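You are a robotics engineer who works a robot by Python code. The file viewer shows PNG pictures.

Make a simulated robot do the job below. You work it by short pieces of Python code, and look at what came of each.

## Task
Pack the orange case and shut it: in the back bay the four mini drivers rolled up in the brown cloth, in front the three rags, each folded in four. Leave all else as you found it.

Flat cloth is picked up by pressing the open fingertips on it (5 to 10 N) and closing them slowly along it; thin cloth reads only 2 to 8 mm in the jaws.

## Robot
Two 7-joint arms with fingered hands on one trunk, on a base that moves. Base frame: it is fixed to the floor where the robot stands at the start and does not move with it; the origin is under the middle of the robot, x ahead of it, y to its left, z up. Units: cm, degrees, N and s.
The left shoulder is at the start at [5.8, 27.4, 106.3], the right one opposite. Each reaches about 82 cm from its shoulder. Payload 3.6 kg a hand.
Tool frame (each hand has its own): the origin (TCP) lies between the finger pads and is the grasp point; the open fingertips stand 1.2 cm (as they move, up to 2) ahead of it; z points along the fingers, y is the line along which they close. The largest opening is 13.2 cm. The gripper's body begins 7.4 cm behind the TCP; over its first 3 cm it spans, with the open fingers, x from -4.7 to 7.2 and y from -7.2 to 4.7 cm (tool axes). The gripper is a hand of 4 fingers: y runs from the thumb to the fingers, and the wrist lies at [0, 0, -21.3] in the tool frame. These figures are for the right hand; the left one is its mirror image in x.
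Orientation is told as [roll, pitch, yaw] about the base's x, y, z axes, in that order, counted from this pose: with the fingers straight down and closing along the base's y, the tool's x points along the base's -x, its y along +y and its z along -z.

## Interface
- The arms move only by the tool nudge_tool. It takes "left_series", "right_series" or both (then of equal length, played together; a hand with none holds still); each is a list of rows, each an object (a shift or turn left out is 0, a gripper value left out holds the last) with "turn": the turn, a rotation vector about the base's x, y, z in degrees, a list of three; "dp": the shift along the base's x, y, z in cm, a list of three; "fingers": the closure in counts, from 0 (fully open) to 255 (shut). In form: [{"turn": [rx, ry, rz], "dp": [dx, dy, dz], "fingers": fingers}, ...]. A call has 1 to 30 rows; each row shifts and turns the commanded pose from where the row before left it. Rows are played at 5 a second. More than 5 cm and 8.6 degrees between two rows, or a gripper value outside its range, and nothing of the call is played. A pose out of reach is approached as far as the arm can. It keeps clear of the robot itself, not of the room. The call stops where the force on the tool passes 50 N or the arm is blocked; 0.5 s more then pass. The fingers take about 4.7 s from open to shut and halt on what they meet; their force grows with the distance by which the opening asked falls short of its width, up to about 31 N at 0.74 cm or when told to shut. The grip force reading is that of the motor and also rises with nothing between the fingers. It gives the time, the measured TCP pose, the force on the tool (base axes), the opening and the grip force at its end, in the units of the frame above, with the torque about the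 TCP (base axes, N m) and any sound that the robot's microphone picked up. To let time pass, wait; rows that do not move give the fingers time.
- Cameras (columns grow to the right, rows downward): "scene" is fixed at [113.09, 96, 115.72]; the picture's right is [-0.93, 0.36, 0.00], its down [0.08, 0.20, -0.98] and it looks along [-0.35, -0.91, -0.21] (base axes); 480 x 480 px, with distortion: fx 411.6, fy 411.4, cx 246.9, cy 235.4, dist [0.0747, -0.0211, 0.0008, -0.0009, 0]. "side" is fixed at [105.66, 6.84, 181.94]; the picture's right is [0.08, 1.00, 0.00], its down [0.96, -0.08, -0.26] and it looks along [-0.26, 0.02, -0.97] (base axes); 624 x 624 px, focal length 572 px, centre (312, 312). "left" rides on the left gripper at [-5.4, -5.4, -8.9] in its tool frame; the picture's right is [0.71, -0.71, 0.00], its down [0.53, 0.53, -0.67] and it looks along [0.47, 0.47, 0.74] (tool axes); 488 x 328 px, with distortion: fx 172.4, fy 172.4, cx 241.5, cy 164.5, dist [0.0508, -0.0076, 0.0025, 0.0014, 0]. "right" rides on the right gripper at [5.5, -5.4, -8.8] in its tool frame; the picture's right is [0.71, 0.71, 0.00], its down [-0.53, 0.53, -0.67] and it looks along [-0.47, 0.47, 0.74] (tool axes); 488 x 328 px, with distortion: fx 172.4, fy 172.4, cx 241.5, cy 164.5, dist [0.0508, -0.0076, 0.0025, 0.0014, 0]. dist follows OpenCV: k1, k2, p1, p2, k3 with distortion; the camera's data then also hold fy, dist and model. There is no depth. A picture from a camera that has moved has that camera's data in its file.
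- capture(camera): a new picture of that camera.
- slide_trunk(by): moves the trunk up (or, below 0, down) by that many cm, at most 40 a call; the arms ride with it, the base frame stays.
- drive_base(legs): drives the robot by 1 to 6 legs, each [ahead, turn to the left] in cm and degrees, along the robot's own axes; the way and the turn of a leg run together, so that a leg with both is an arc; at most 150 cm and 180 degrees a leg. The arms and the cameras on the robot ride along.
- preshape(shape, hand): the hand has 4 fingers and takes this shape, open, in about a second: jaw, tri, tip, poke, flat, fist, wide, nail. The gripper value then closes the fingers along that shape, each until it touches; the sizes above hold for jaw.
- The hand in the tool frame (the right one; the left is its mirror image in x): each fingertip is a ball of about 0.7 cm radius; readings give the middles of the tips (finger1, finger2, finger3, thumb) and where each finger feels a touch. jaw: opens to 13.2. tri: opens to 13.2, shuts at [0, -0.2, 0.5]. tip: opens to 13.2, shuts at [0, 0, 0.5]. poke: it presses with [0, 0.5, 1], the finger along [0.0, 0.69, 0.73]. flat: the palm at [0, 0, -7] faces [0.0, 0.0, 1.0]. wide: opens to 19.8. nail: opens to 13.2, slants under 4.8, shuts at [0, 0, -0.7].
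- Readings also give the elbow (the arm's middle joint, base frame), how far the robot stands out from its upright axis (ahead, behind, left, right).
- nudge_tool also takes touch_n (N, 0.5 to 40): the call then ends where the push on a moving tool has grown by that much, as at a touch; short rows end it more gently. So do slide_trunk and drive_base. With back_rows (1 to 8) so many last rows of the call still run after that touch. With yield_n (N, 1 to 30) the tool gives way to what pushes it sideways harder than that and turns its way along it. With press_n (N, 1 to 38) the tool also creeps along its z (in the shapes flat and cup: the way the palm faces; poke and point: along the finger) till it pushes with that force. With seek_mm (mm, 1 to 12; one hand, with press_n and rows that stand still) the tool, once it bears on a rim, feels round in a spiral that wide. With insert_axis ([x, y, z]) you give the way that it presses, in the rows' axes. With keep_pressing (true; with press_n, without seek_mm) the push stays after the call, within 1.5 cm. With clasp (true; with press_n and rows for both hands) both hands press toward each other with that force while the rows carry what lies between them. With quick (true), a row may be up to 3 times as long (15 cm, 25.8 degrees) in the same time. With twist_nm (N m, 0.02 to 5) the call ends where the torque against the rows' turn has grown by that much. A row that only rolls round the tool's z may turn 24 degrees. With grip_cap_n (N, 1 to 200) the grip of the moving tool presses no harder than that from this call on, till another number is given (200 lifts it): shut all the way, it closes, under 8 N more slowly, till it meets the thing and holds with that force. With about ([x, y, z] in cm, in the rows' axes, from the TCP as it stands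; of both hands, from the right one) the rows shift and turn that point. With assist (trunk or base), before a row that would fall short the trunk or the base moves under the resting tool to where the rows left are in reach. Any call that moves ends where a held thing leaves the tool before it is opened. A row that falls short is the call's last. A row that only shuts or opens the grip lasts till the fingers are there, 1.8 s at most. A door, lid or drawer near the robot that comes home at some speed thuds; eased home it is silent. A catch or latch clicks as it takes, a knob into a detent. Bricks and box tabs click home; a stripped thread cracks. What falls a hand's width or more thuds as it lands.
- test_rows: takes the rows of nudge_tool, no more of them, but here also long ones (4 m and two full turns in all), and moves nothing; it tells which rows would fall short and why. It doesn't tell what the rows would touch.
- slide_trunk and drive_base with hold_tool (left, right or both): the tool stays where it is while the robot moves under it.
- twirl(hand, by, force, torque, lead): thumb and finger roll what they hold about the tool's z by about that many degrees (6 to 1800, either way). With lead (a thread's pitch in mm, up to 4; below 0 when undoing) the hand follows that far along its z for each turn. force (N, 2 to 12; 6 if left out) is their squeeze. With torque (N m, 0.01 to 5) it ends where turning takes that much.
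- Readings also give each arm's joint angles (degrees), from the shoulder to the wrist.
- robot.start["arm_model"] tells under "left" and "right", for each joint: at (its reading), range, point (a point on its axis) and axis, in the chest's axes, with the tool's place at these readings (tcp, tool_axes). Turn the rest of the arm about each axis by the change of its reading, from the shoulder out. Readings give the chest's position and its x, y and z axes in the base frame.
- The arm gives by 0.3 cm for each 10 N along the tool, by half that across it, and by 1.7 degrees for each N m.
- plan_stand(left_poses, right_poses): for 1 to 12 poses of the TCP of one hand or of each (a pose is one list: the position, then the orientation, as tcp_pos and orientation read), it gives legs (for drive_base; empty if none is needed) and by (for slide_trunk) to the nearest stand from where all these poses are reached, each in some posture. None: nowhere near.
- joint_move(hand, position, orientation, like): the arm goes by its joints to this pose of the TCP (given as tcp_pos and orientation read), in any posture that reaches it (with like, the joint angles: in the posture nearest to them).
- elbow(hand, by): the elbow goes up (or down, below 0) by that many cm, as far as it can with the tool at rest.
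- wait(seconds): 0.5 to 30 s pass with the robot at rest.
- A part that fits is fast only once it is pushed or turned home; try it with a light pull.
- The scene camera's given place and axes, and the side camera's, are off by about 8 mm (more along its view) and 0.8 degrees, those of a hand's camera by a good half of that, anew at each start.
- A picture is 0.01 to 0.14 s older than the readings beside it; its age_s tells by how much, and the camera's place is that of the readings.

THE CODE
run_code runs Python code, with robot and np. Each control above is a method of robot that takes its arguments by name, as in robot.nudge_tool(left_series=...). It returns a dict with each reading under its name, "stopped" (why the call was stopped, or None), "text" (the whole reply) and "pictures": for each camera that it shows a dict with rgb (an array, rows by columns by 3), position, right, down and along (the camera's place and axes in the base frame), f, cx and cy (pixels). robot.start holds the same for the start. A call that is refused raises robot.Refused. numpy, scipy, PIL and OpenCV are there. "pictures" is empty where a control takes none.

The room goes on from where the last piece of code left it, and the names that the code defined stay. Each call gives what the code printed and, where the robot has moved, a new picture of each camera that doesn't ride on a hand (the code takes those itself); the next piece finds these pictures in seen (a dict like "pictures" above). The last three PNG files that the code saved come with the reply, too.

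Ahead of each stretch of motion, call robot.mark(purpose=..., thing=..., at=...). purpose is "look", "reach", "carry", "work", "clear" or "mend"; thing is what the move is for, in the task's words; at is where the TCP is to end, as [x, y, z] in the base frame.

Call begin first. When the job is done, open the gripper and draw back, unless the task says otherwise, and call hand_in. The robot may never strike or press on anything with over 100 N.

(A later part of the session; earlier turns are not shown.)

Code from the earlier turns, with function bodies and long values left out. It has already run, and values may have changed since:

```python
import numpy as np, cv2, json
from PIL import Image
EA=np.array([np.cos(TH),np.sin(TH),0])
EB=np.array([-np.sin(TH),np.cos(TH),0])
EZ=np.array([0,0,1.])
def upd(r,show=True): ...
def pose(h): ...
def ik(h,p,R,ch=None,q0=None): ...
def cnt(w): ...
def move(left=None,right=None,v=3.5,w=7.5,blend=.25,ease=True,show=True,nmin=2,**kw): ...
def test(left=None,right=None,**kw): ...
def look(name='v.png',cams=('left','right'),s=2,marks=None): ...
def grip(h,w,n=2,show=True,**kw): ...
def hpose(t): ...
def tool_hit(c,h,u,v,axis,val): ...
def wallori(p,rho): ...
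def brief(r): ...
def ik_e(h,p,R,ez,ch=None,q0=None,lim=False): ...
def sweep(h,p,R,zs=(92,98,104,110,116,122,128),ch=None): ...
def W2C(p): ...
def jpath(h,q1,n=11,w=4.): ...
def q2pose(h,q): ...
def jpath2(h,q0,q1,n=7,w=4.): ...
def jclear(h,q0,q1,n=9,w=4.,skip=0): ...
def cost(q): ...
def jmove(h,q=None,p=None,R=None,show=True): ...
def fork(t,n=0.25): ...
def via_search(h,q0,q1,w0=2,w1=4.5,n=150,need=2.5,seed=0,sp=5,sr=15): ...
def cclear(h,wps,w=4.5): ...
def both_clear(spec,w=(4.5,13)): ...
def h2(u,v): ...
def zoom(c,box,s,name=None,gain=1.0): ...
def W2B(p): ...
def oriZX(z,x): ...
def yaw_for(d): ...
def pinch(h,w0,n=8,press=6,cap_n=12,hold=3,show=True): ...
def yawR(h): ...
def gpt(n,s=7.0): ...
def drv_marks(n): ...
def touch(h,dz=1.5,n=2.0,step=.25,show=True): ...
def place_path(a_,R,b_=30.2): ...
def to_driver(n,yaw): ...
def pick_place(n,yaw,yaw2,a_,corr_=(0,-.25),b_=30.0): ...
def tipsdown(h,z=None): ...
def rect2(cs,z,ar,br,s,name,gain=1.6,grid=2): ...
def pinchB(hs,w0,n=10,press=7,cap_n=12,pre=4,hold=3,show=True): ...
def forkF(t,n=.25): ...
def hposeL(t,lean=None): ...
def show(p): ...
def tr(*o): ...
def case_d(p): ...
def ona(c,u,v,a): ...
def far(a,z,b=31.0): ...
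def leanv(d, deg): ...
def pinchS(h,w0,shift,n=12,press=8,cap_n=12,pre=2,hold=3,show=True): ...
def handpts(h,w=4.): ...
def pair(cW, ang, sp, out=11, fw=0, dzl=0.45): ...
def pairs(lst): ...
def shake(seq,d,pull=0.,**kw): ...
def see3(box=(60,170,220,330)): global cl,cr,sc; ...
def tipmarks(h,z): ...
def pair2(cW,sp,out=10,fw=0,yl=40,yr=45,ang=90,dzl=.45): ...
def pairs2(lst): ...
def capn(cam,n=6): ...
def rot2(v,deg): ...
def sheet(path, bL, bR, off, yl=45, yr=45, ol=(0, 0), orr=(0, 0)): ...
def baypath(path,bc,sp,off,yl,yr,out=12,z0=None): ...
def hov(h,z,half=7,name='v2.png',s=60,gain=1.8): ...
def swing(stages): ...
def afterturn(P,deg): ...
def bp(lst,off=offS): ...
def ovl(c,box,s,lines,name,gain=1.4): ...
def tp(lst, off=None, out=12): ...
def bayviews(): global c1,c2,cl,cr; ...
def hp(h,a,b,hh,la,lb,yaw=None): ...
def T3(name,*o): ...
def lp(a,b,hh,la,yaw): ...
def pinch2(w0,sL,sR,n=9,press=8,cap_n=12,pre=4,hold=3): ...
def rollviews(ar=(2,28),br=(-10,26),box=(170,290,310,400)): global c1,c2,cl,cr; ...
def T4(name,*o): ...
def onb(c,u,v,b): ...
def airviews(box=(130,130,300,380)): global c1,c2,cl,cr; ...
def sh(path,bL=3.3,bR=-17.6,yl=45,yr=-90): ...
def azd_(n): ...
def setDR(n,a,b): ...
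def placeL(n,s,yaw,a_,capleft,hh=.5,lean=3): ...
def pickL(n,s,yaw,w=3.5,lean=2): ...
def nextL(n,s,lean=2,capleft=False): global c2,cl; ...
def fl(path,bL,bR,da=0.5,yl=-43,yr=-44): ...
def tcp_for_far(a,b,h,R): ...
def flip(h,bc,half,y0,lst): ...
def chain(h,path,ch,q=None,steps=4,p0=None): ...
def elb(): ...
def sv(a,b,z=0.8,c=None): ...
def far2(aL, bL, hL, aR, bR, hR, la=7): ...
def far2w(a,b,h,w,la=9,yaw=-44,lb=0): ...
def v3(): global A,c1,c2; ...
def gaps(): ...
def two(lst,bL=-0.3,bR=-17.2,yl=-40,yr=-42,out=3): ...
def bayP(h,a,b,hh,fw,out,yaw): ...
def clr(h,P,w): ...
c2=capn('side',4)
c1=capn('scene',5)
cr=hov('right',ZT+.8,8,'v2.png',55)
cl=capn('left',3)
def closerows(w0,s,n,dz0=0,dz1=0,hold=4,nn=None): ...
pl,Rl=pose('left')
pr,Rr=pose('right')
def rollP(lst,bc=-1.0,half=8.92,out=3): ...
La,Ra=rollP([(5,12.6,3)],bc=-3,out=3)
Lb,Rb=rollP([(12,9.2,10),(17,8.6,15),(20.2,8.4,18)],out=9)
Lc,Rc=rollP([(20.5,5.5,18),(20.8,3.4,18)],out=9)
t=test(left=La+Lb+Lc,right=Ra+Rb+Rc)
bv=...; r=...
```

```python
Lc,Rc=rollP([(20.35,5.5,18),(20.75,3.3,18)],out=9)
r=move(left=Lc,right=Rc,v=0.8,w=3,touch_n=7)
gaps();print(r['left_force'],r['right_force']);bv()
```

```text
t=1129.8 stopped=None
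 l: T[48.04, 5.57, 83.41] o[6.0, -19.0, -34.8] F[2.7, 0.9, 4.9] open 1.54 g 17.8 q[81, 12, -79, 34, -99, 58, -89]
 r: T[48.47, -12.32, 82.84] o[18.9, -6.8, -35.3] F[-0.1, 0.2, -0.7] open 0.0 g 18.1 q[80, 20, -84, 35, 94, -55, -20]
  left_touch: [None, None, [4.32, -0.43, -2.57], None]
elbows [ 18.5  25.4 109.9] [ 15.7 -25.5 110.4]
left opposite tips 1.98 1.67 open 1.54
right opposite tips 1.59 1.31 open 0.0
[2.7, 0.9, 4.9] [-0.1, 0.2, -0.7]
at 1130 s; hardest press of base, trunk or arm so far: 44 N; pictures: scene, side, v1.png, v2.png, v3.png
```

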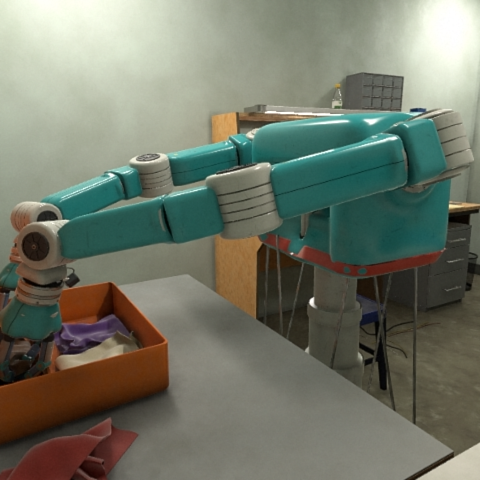

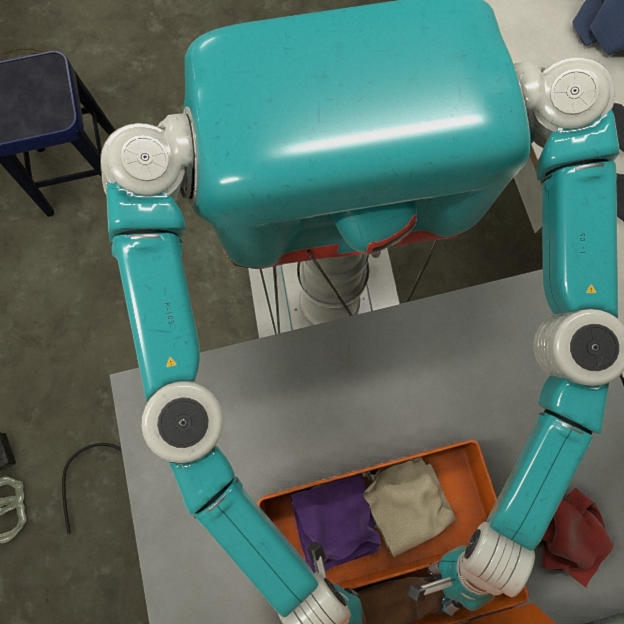

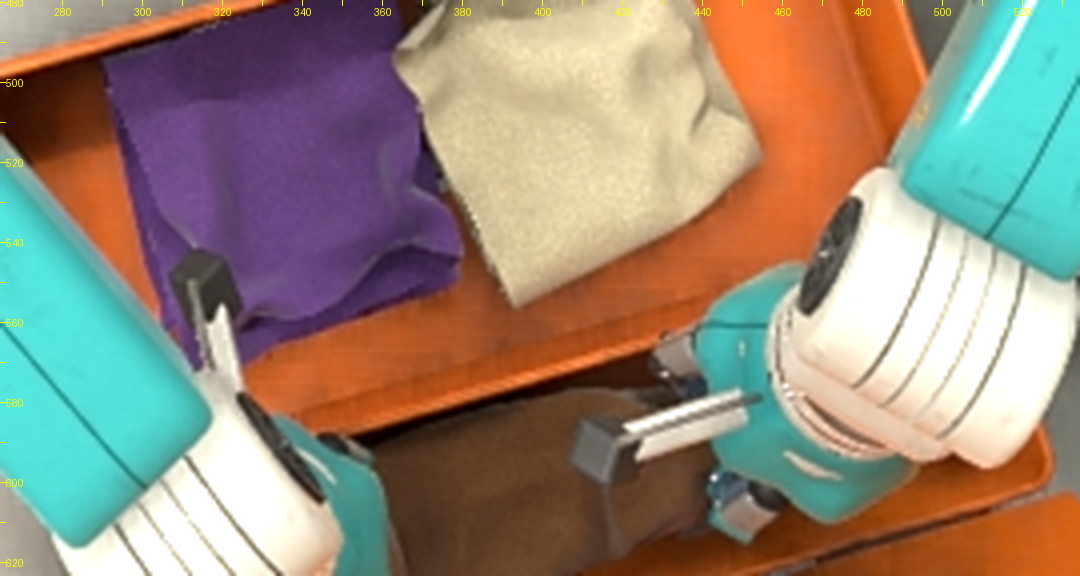

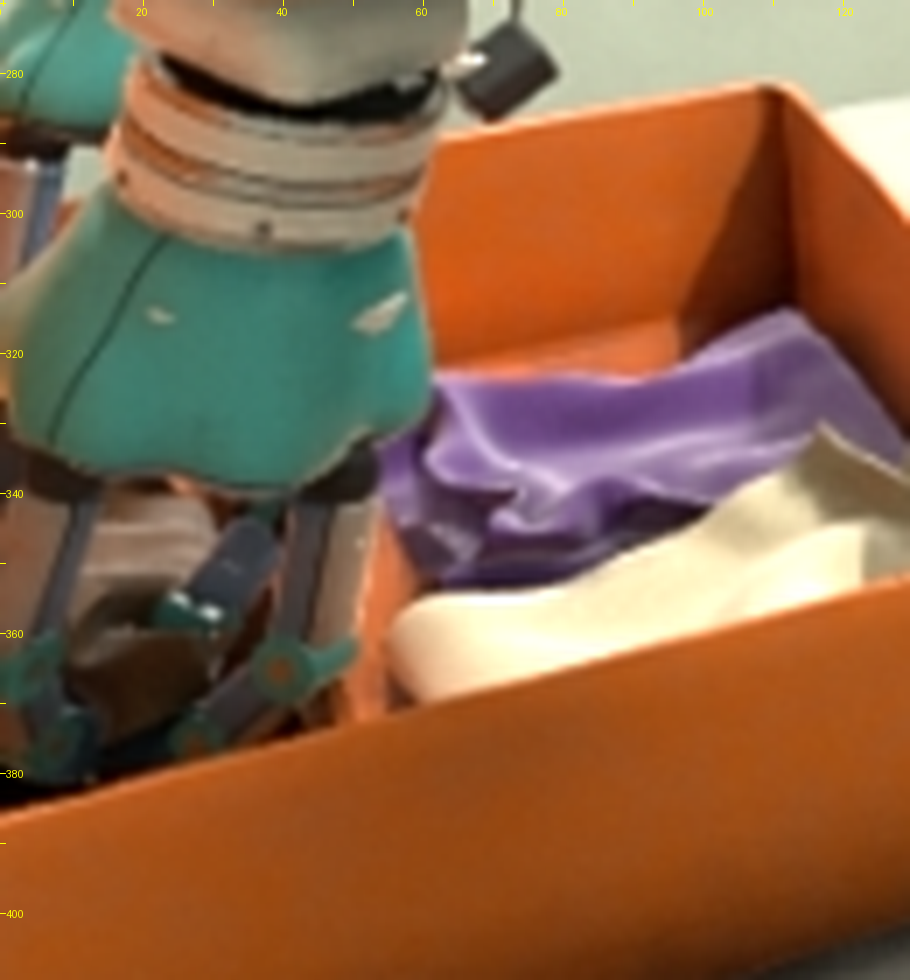

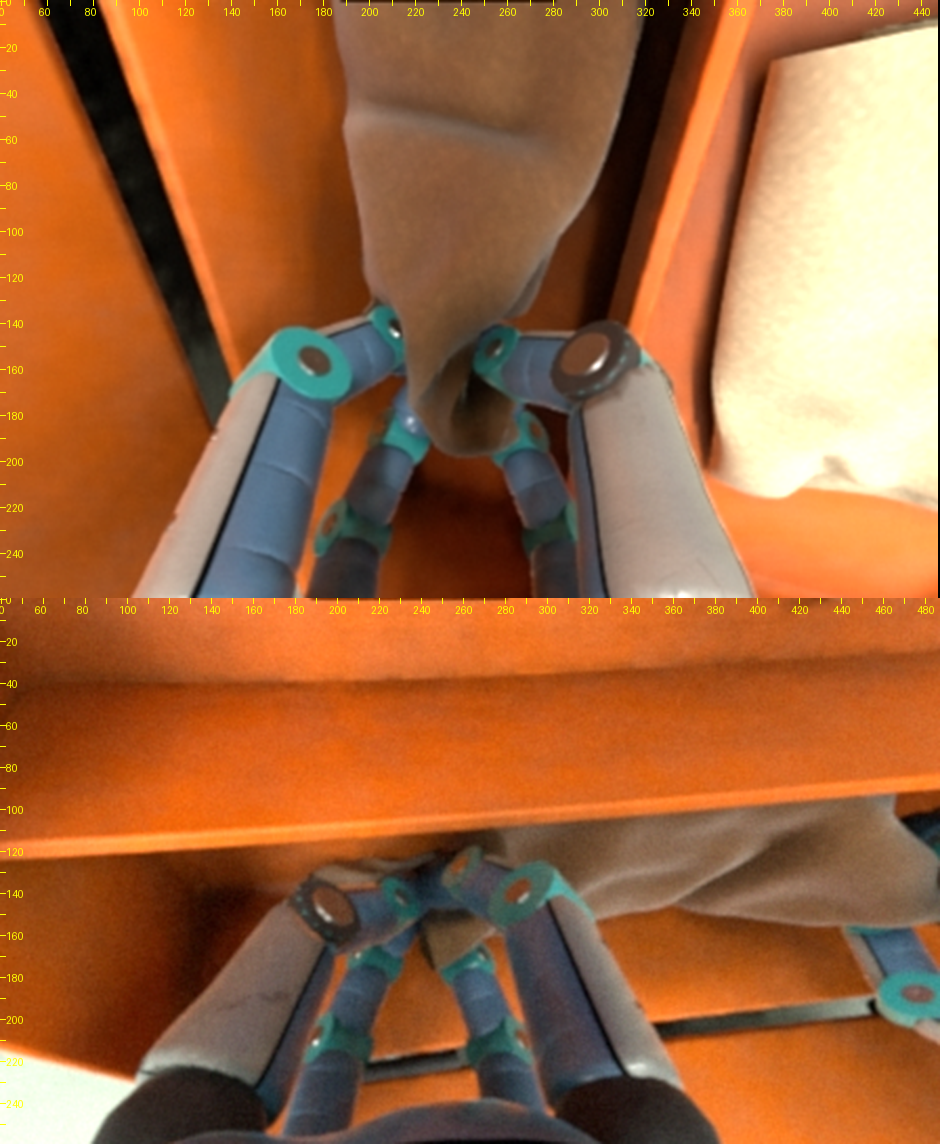

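```python
def clr2(h,P,w):
    H=handpts(h,w);W=P[0]+H[:,:3]@P[1].T
    d=np.array([case_d(p)-r for p,r in zip(W,H[:,3])]);a=np.array([W2C(p)[0] for p in W]);a0=W2C(P[0])[0]
    return round(float(d[a<a0-1].min()),1),round(float(d[a>=a0-1].min()),1)
print('now',clr2('left',pose('left'),1.5),clr2('right',pose('right'),0.5),W2C(pose('left')[0]),W2C(pose('right')[0]))
for a,hh,fw,out in[(21.3,3,18,9),(21.5,2.2,18,9),(21.6,1.6,19,9),(21.8,1.6,21,10),(21.3,2.2,18,12)]:
    L,R_=rollP([(a,hh,fw)],out=out);q=ik('left',*L[0]);q2=ik('right',*R_[0])
    print(a,hh,fw,out,clr2('left',L[0],1.5),clr2('left',L[0],3.5),clr2('right',R_[0],0.5),clr2('right',R_[0],3.5),q[0][3].round(),q2[0][3].round())
```

```text
now (0.8, 0.9) (0.5, 0.8) [20.72810203  7.96232028 83.41      ] [20.85112801 -9.93663122 82.84      ]
21.3 3 18 9 (0.7, 0.4) (0.4, 0.2) (0.7, 0.3) (0.4, -0.1) 28.0 27.0
21.5 2.2 18 9 (0.4, 0.2) (0.1, -0.0) (0.7, 0.1) (0.3, -0.3) 22.0 20.0
21.6 1.6 19 9 (0.4, 0.2) (0.2, -0.1) (0.6, 0.0) (0.2, -0.3) 23.0 21.0
21.8 1.6 21 10 (0.5, 0.1) (0.3, -0.2) (0.7, -0.1) (0.3, -0.4) 30.0 28.0
21.3 2.2 18 12 (0.2, 0.4) (-0.1, 0.1) (0.5, 0.2) (0.2, -0.1) 30.0 25.0
at 1130 s; hardest press of base, trunk or arm so far: 44 N; pictures: none, as the robot has not moved
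```

```python
L1,R1=rollP([(21.25,3.2,18),(21.4,2.0,19)],out=9)
R1=[(p-EA*0.35,R) for p,R in R1]
t=test(left=L1,right=R1)
r=move(left=L1,right=R1,v=0.3,w=2,touch_n=4)
print(r['left_force'],r['right_force']);gaps();bv()
```

```text
2 rows: every row is in reach
left fingertips at the last pose, as now bent (base frame): [[126.9, 27.1, 81.9], [126.6, 28.3, 81.7], [125.4, 28.2, 81.2], [125.7, 26.8, 81.4]]
right fingertips at the last pose, as now bent (base frame): [[128.5, 10.7, 80.8], [129.8, 11.0, 81.1], [129.9, 9.8, 80.9], [129.1, 10.0, 80.8]]
t=1131.9 stopped=stopped in row 7 (left hand): the force on the tool changed by as much as was asked; the commanded pose now lies on the row's line, as far along as the tool got
 l: T[48.52, 5.58, 82.49] o[6.3, -19.9, -35.2] F[0.9, 0.6, 1.4] open 1.52 g 18.3 q[81, 10, -79, 31, -98, 56, -91]
 r: T[48.68, -12.35, 82.01] o[19.5, -7.4, -35.0] F[-0.2, 0.3, -0.6] open 0.0 g 18.2 q[80, 19, -84, 34, 93, -54, -21]
  stopped in row 7 (left hand): the force on the tool changed by as much as was asked; the commanded pose now lies on the row's line, as far along as the tool got
elbows [ 18.2  24.7 109.3] [ 15.5 -25.2 109.8]
[0.9, 0.6, 1.4] [-0.2, 0.3, -0.6]
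left opposite tips 1.98 1.67 open 1.52
right opposite tips 1.59 1.31 open 0.0
at 1132 s; hardest press of base, trunk or arm so far: 44 N; pictures: scene, side, v1.png, v2.png, v3.png
```

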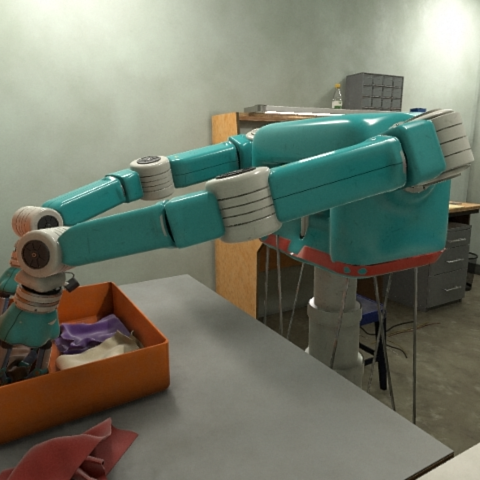

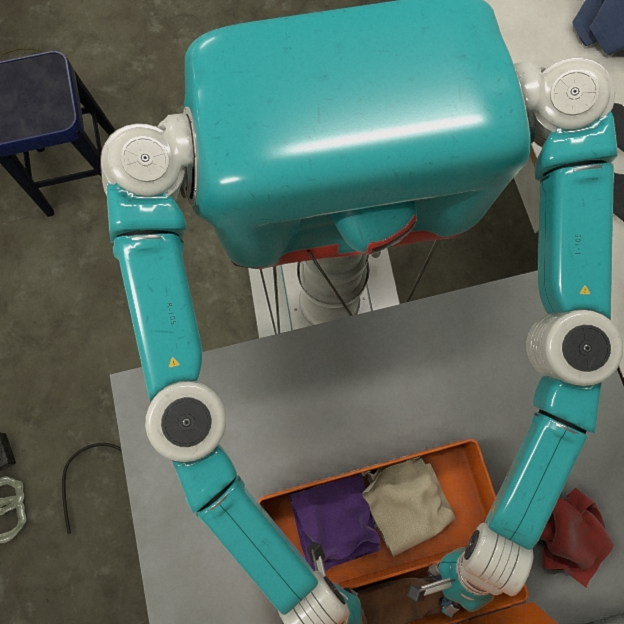

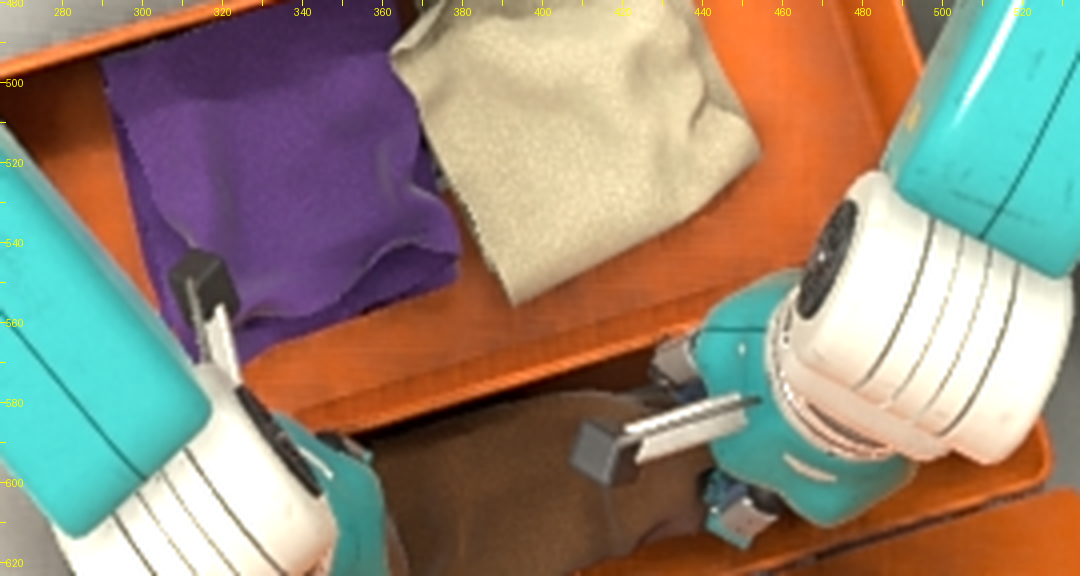

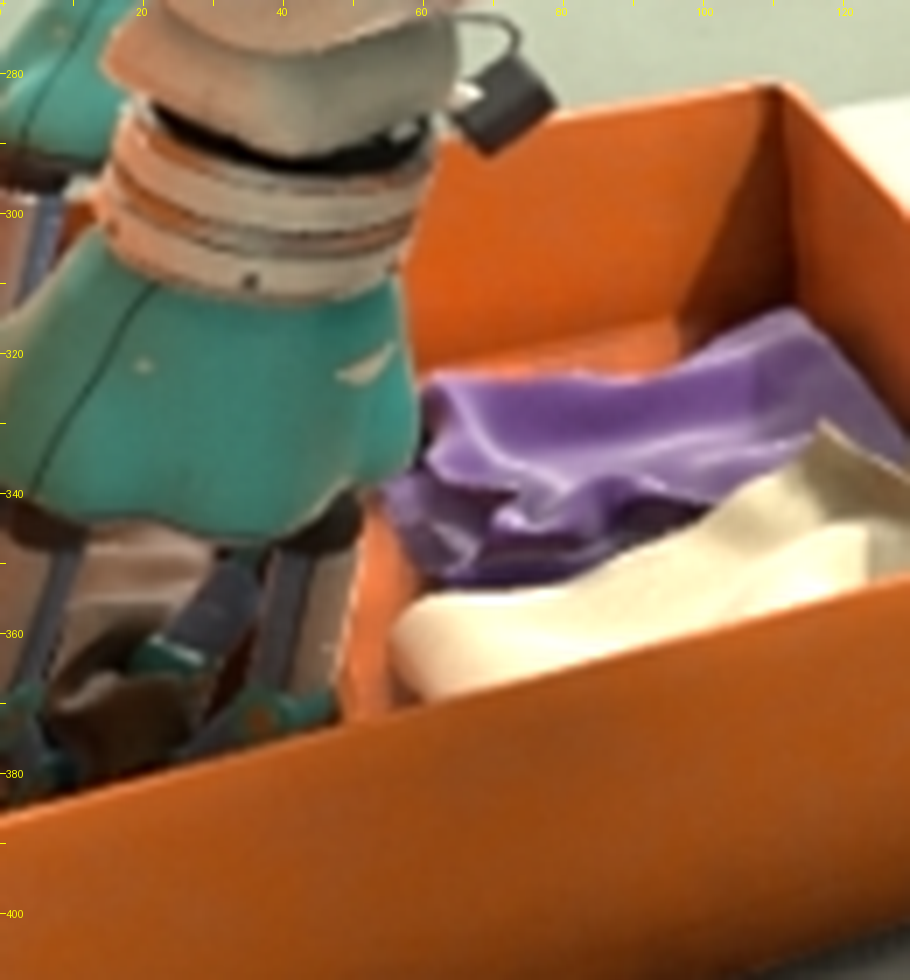

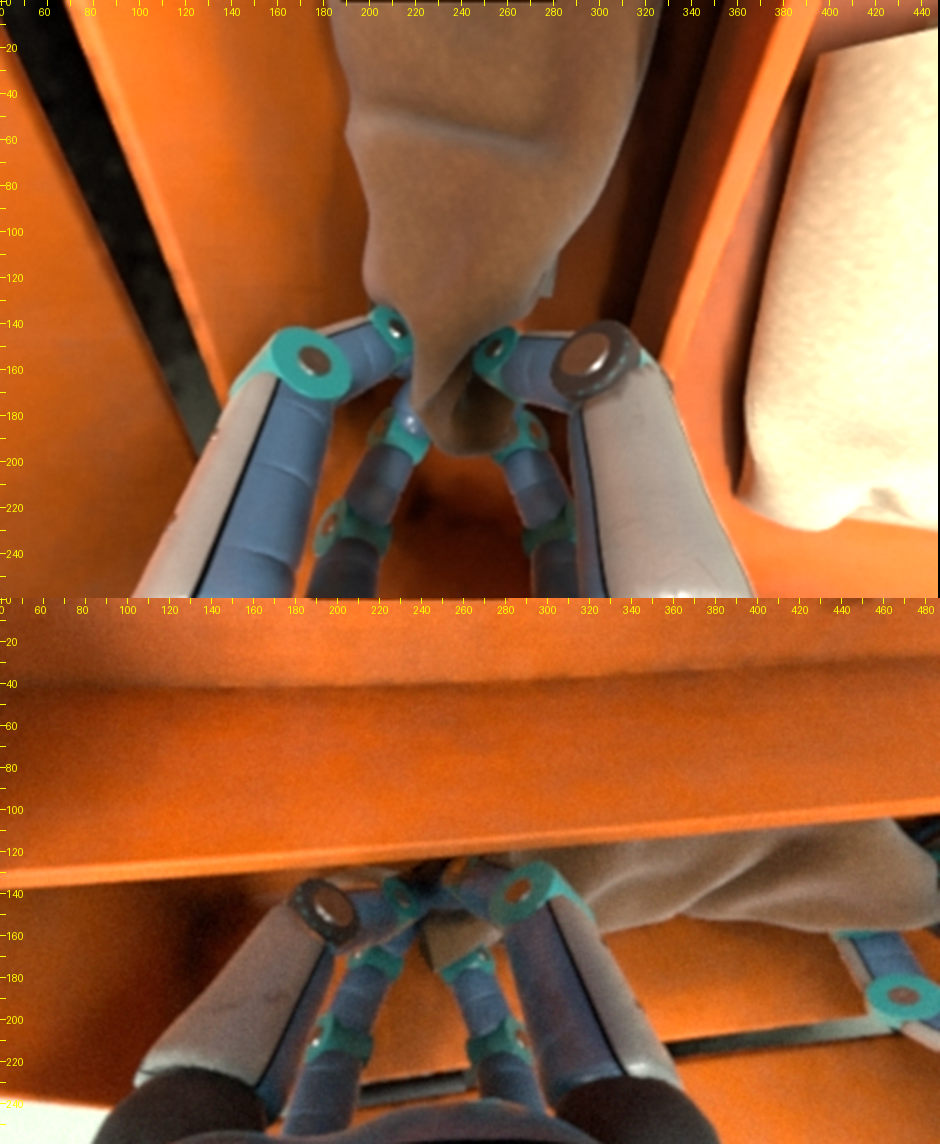

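```python
pl,Rl=pose('left');pr,Rr=pose('right')
robot.mark(purpose='clear',thing='tool roll: let go in the back bay',at=(pr+EZ*9-EB*2).tolist())
L1=[(pl+EZ*0.6+EA*0.15,Rl,4.2)];R1=[(pr+EZ*0.6+EA*0.1,Rr,3.6)]
r=move(left=L1,right=R1,v=0.15,nmin=7,touch_n=8)
L2=[(pl+EZ*1.0+EA*0.15+EB*3.2,Rl),(pl+EZ*4.5-EA*0.2+EB*4,Rl)];R2=[(pr+EZ*1.2+EA*0.1-EB*2.0,Rr),(pr+EZ*4.5-EA*0.2-EB*2.4,Rr)]
test(left=L2,right=R2);both_clear({'left':L2,'right':R2},(4.2,3.6))
bv()
```

```text
t=1134.7 stopped=stopped in row 7 (left hand): the force on the tool changed by as much as was asked; the commanded pose now lies on the row's line, as far along as the tool got
 l: T[48.52, 5.34, 82.56] o[6.3, -20.3, -35.8] F[-1.3, -1.9, 0.0] open 3.8 g 0.0 q[81, 10, -79, 32, -98, 56, -91]
 r: T[48.98, -12.28, 82.21] o[20.6, -7.6, -35.7] F[1.9, 2.1, -1.9] open 3.27 g 0.0 q[80, 19, -84, 34, 93, -52, -20]
  left_touch: [[-4.16, 0.56, -0.55], [-0.49, 5.09, -3.13], [5.03, -0.47, -3.98], [0.55, -5.23, -2.7]]
  right_touch: [None, [-0.51, 4.08, -0.56], [-5.15, 0.51, -3.05], [0.48, -5.28, -3.58]]
  stopped in row 7 (left hand): the force on the tool changed by as much as was asked; the commanded pose now lies on the row's line, as far along as the tool got
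elbows [ 18.2  24.7 109.4] [ 15.5 -25.5 109.8]
5 rows: every row is in reach
left fingertips at the last pose, as now bent (base frame): [[127.2, 30.5, 87.4], [126.4, 33.4, 86.9], [123.7, 32.8, 86.0], [123.9, 29.4, 86.3]]
right fingertips at the last pose, as now bent (base frame): [[127.1, 9.1, 85.8], [130.3, 9.4, 86.8], [130.7, 6.6, 86.4], [128.1, 6.0, 85.4]]
min hands, caseL, caseR, tableL, tableR [ 7.  -0.   0.1  2.7  2.5]
at 1135 s; hardest press of base, trunk or arm so far: 44 N; pictures: scene, side, v1.png, v2.png, v3.png
```

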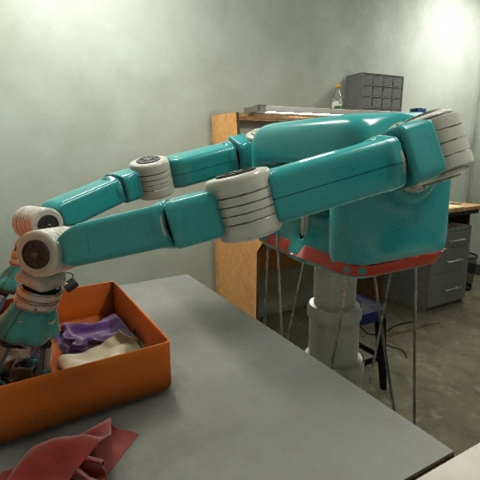

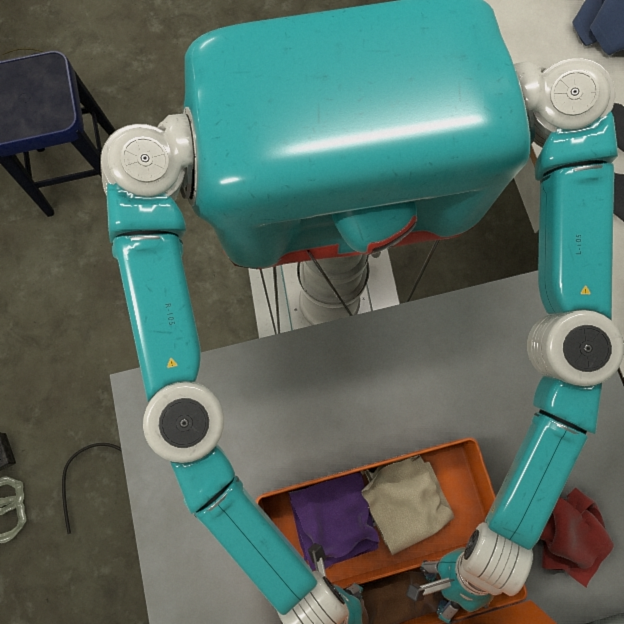

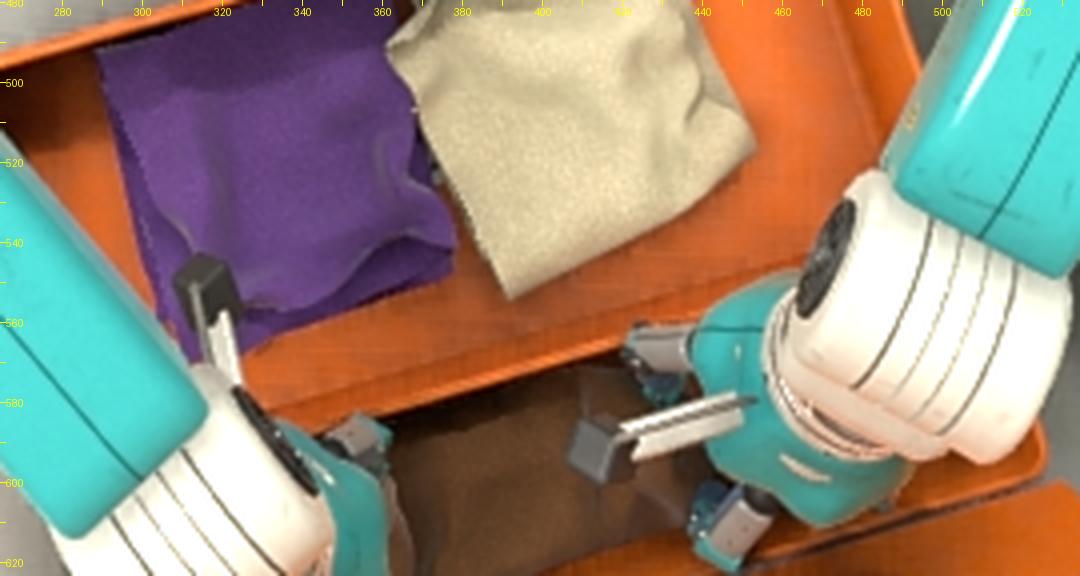

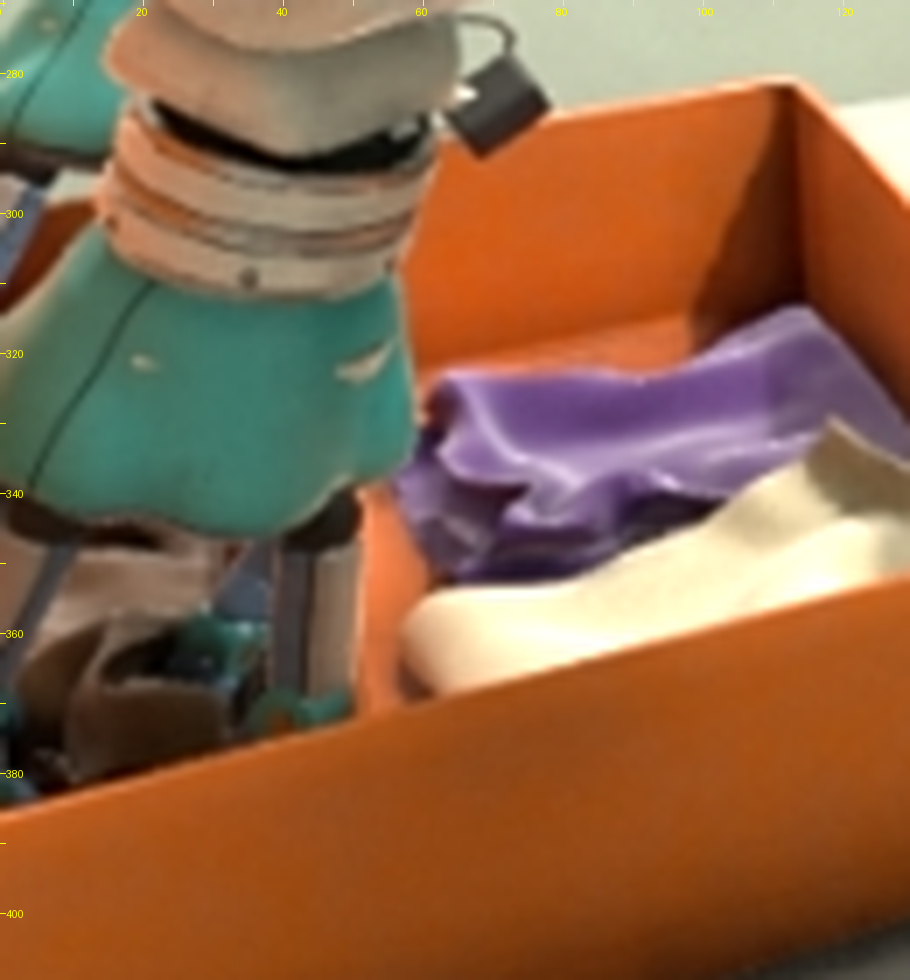

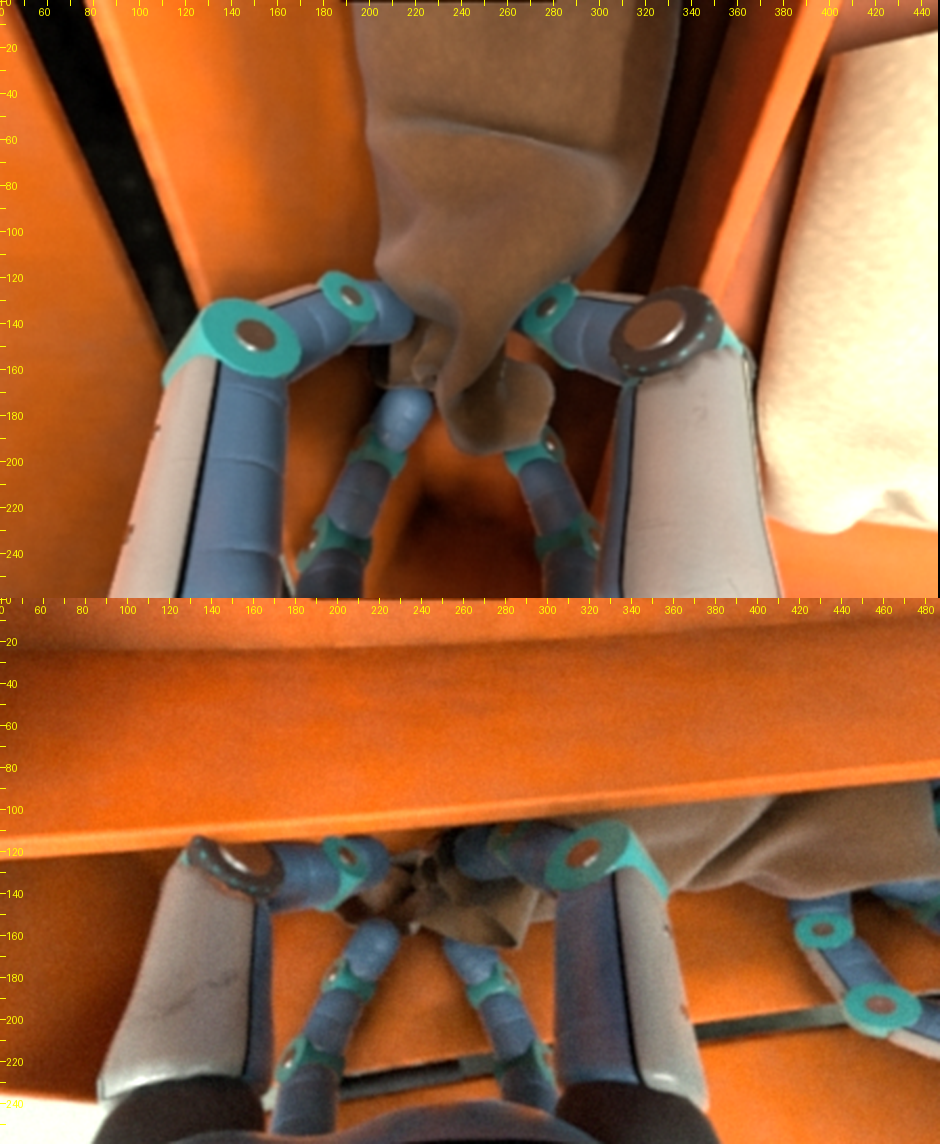

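```python
pl,Rl=pose('left');pr,Rr=pose('right')
r=upd(robot.nudge_tool(left_series=[{'fingers':cnt(2.8)},{'dp':[0,0,0]},{'dp':[0,0,0]}],right_series=[{'fingers':cnt(2.3)},{'dp':[0,0,0]},{'dp':[0,0,0]}]))
pl,Rl=pose('left');pr,Rr=pose('right')
L2=[(pl+EZ*1.6+EB*1.2-EA*0.1,Rl)];R2=[(pr+EZ*1.7-EB*1.0-EA*0.3,Rr)]
r=move(left=L2,right=R2,v=0.4,touch_n=6)
bv()
```

```text
t=1136.2 stopped=None
 l: T[48.53, 5.56, 82.61] o[6.3, -20.2, -34.8] F[0.3, 0.4, 1.6] open 2.37 g 1.7 q[81, 10, -79, 32, -99, 56, -90]
 r: T[48.81, -12.3, 82.23] o[19.5, -7.8, -35.1] F[0.1, 0.5, -0.2] open 2.3 g 0.0 q[80, 19, -84, 34, 93, -54, -21]
  left_mean force: [-0.18, -0.31, 1.66]
  right_mean force: [0.49, 0.78, -0.26]
elbows [ 18.4  24.9 109.4] [ 15.5 -25.2 109.9]
t=1138.1 stopped=None
 l: T[48.45, 6.72, 84.21] o[6.3, -20.2, -34.8] F[0.3, 0.4, 1.6] open 2.28 g 0.7 q[81, 16, -79, 40, -99, 58, -86]
 r: T[48.51, -13.31, 84.01] o[19.5, -7.8, -35.1] F[0.0, 0.3, -0.2] open 2.3 g 0.1 q[81, 23, -84, 41, 92, -54, -18]
elbows [ 19.   27.3 110.4] [ 15.6 -27.4 111.1]
at 1138 s; hardest press of base, trunk or arm so far: 44 N; pictures: scene, side, v1.png, v2.png, v3.png
```

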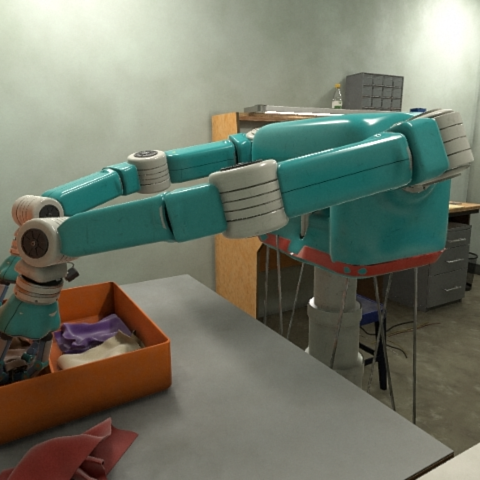

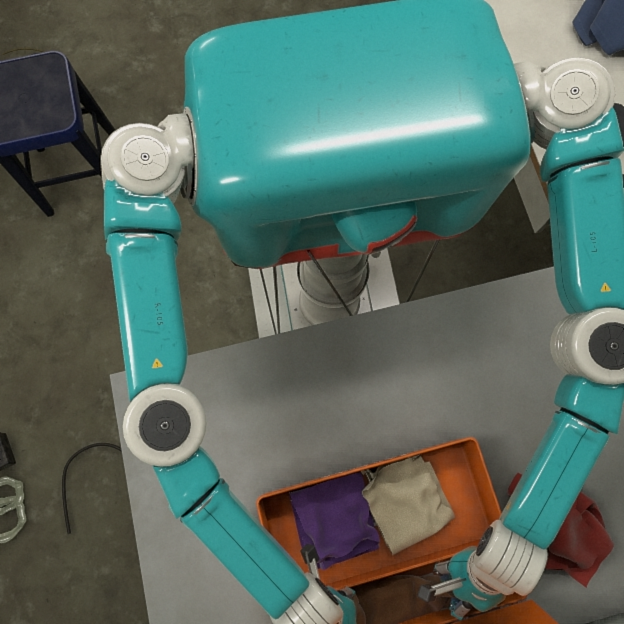

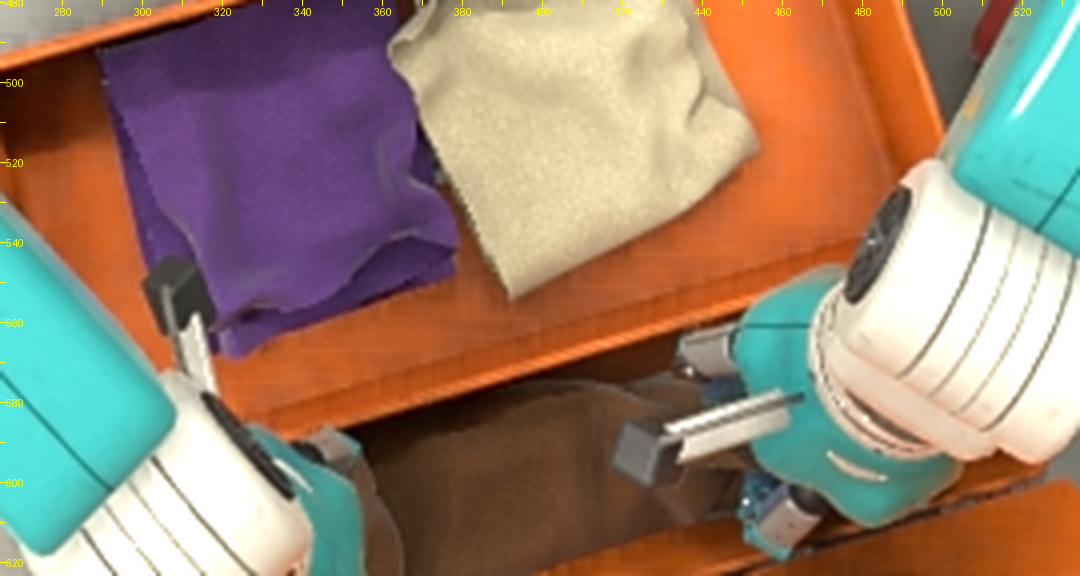

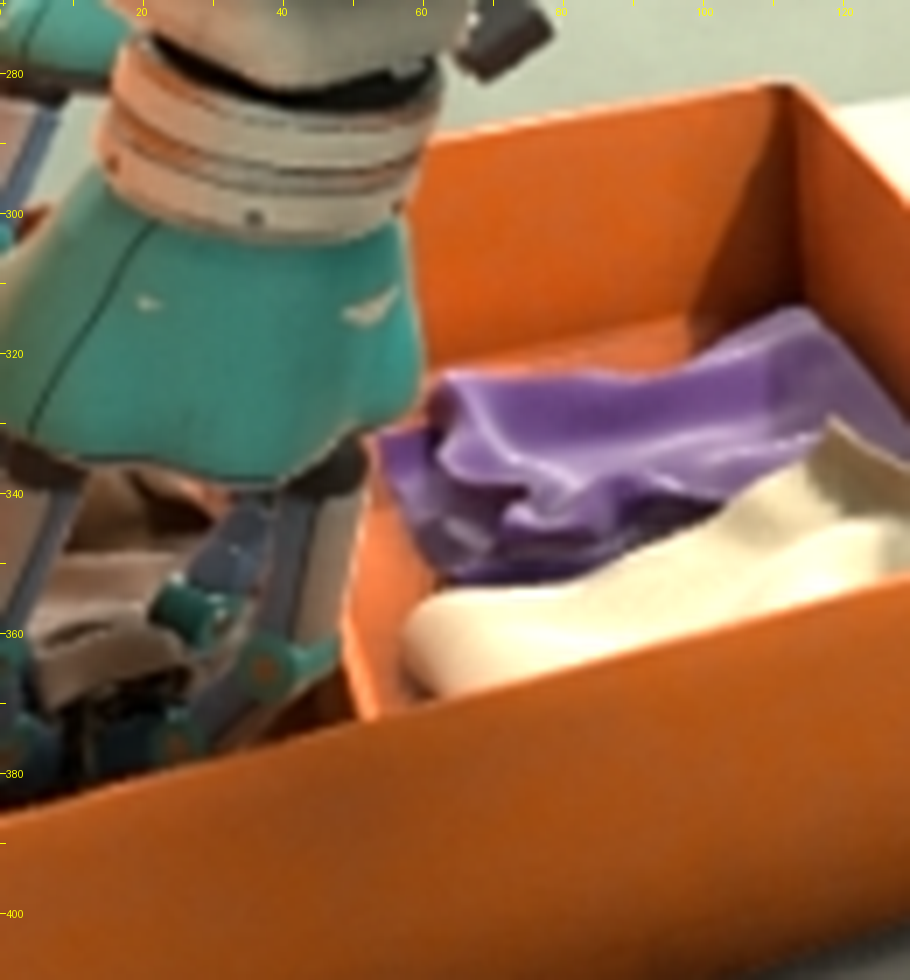

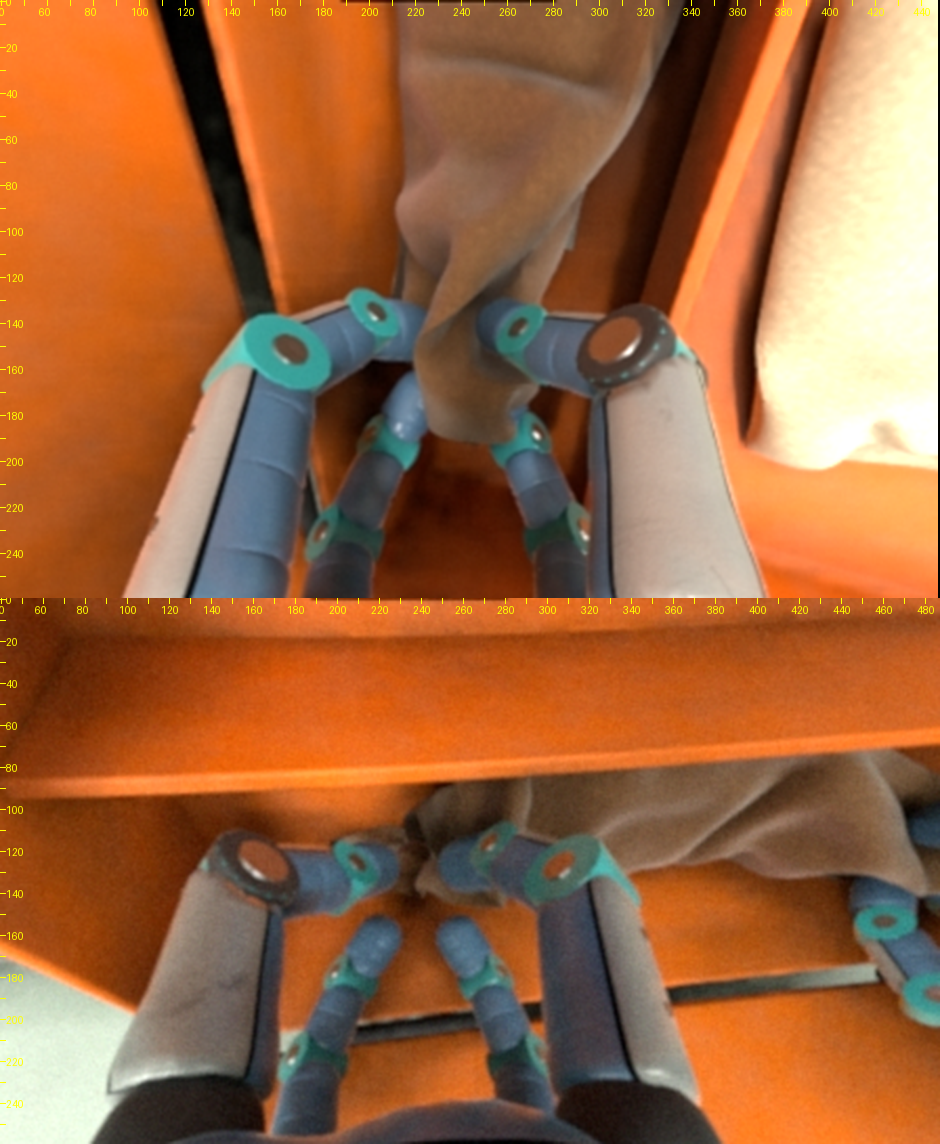

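```python
pl,Rl=pose('left');pr,Rr=pose('right')
L2=[(pl+EZ*0.5-EA*0.7+EB*0.3,Rl,4.8)];R2=[(pr+EZ*2.5-EA*0.8,Rr)]
r=move(left=L2,right=R2,v=0.5,nmin=7,touch_n=6)
pl,Rl=pose('left');pr,Rr=pose('right')
L2=[(pl+EZ*0.3+EB*2.2,Rl),(pl+EZ*3.5+EB*3.0-EA*0.8,Rl)];R2=[(pr+EZ*1.5-EA*0.5,Rr),(pr+EZ*3.5-EA*1.5,Rr)]
both_clear({'left':L2,'right':R2},(4.8,2.3))
r=move(left=L2,right=R2,v=0.7,touch_n=6)
bv()
```

```text
t=1140.2 stopped=None
 l: T[47.78, 7.02, 84.78] o[6.4, -20.2, -34.9] F[2.2, 0.7, 2.2] open 4.76 g 0.0 q[81, 18, -80, 46, -100, 58, -83]
 r: T[47.73, -13.32, 86.52] o[19.5, -7.8, -35.1] F[0.0, 0.4, -0.2] open 2.3 g 0.1 q[83, 28, -84, 49, 91, -56, -13]
  left_touch: [None, [-0.51, 5.07, -0.56], [5.11, -0.52, -1.48], None]
elbows [ 19.3  28.8 110.9] [ 15.6 -29.4 112.9]
min hands, caseL, caseR, tableL, tableR [9.1 0.6 2.  4.8 7.4]
t=1143.1 stopped=None
 l: T[46.9, 9.96, 88.29] o[6.3, -20.1, -34.9] F[0.7, 0.3, 1.5] open 4.74 g 0.1 q[83, 28, -80, 59, -100, 61, -79]
 r: T[46.23, -13.28, 89.97] o[19.6, -7.7, -35.1] F[0.0, 0.3, -0.3] open 2.3 g 0.1 q[85, 33, -83, 59, 89, -59, -7]
elbows [ 19.7  33.5 113.2] [ 15.2 -31.8 115.2]
at 1143 s; hardest press of base, trunk or arm so far: 44 N; pictures: scene, side, v1.png, v2.png, v3.png
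```

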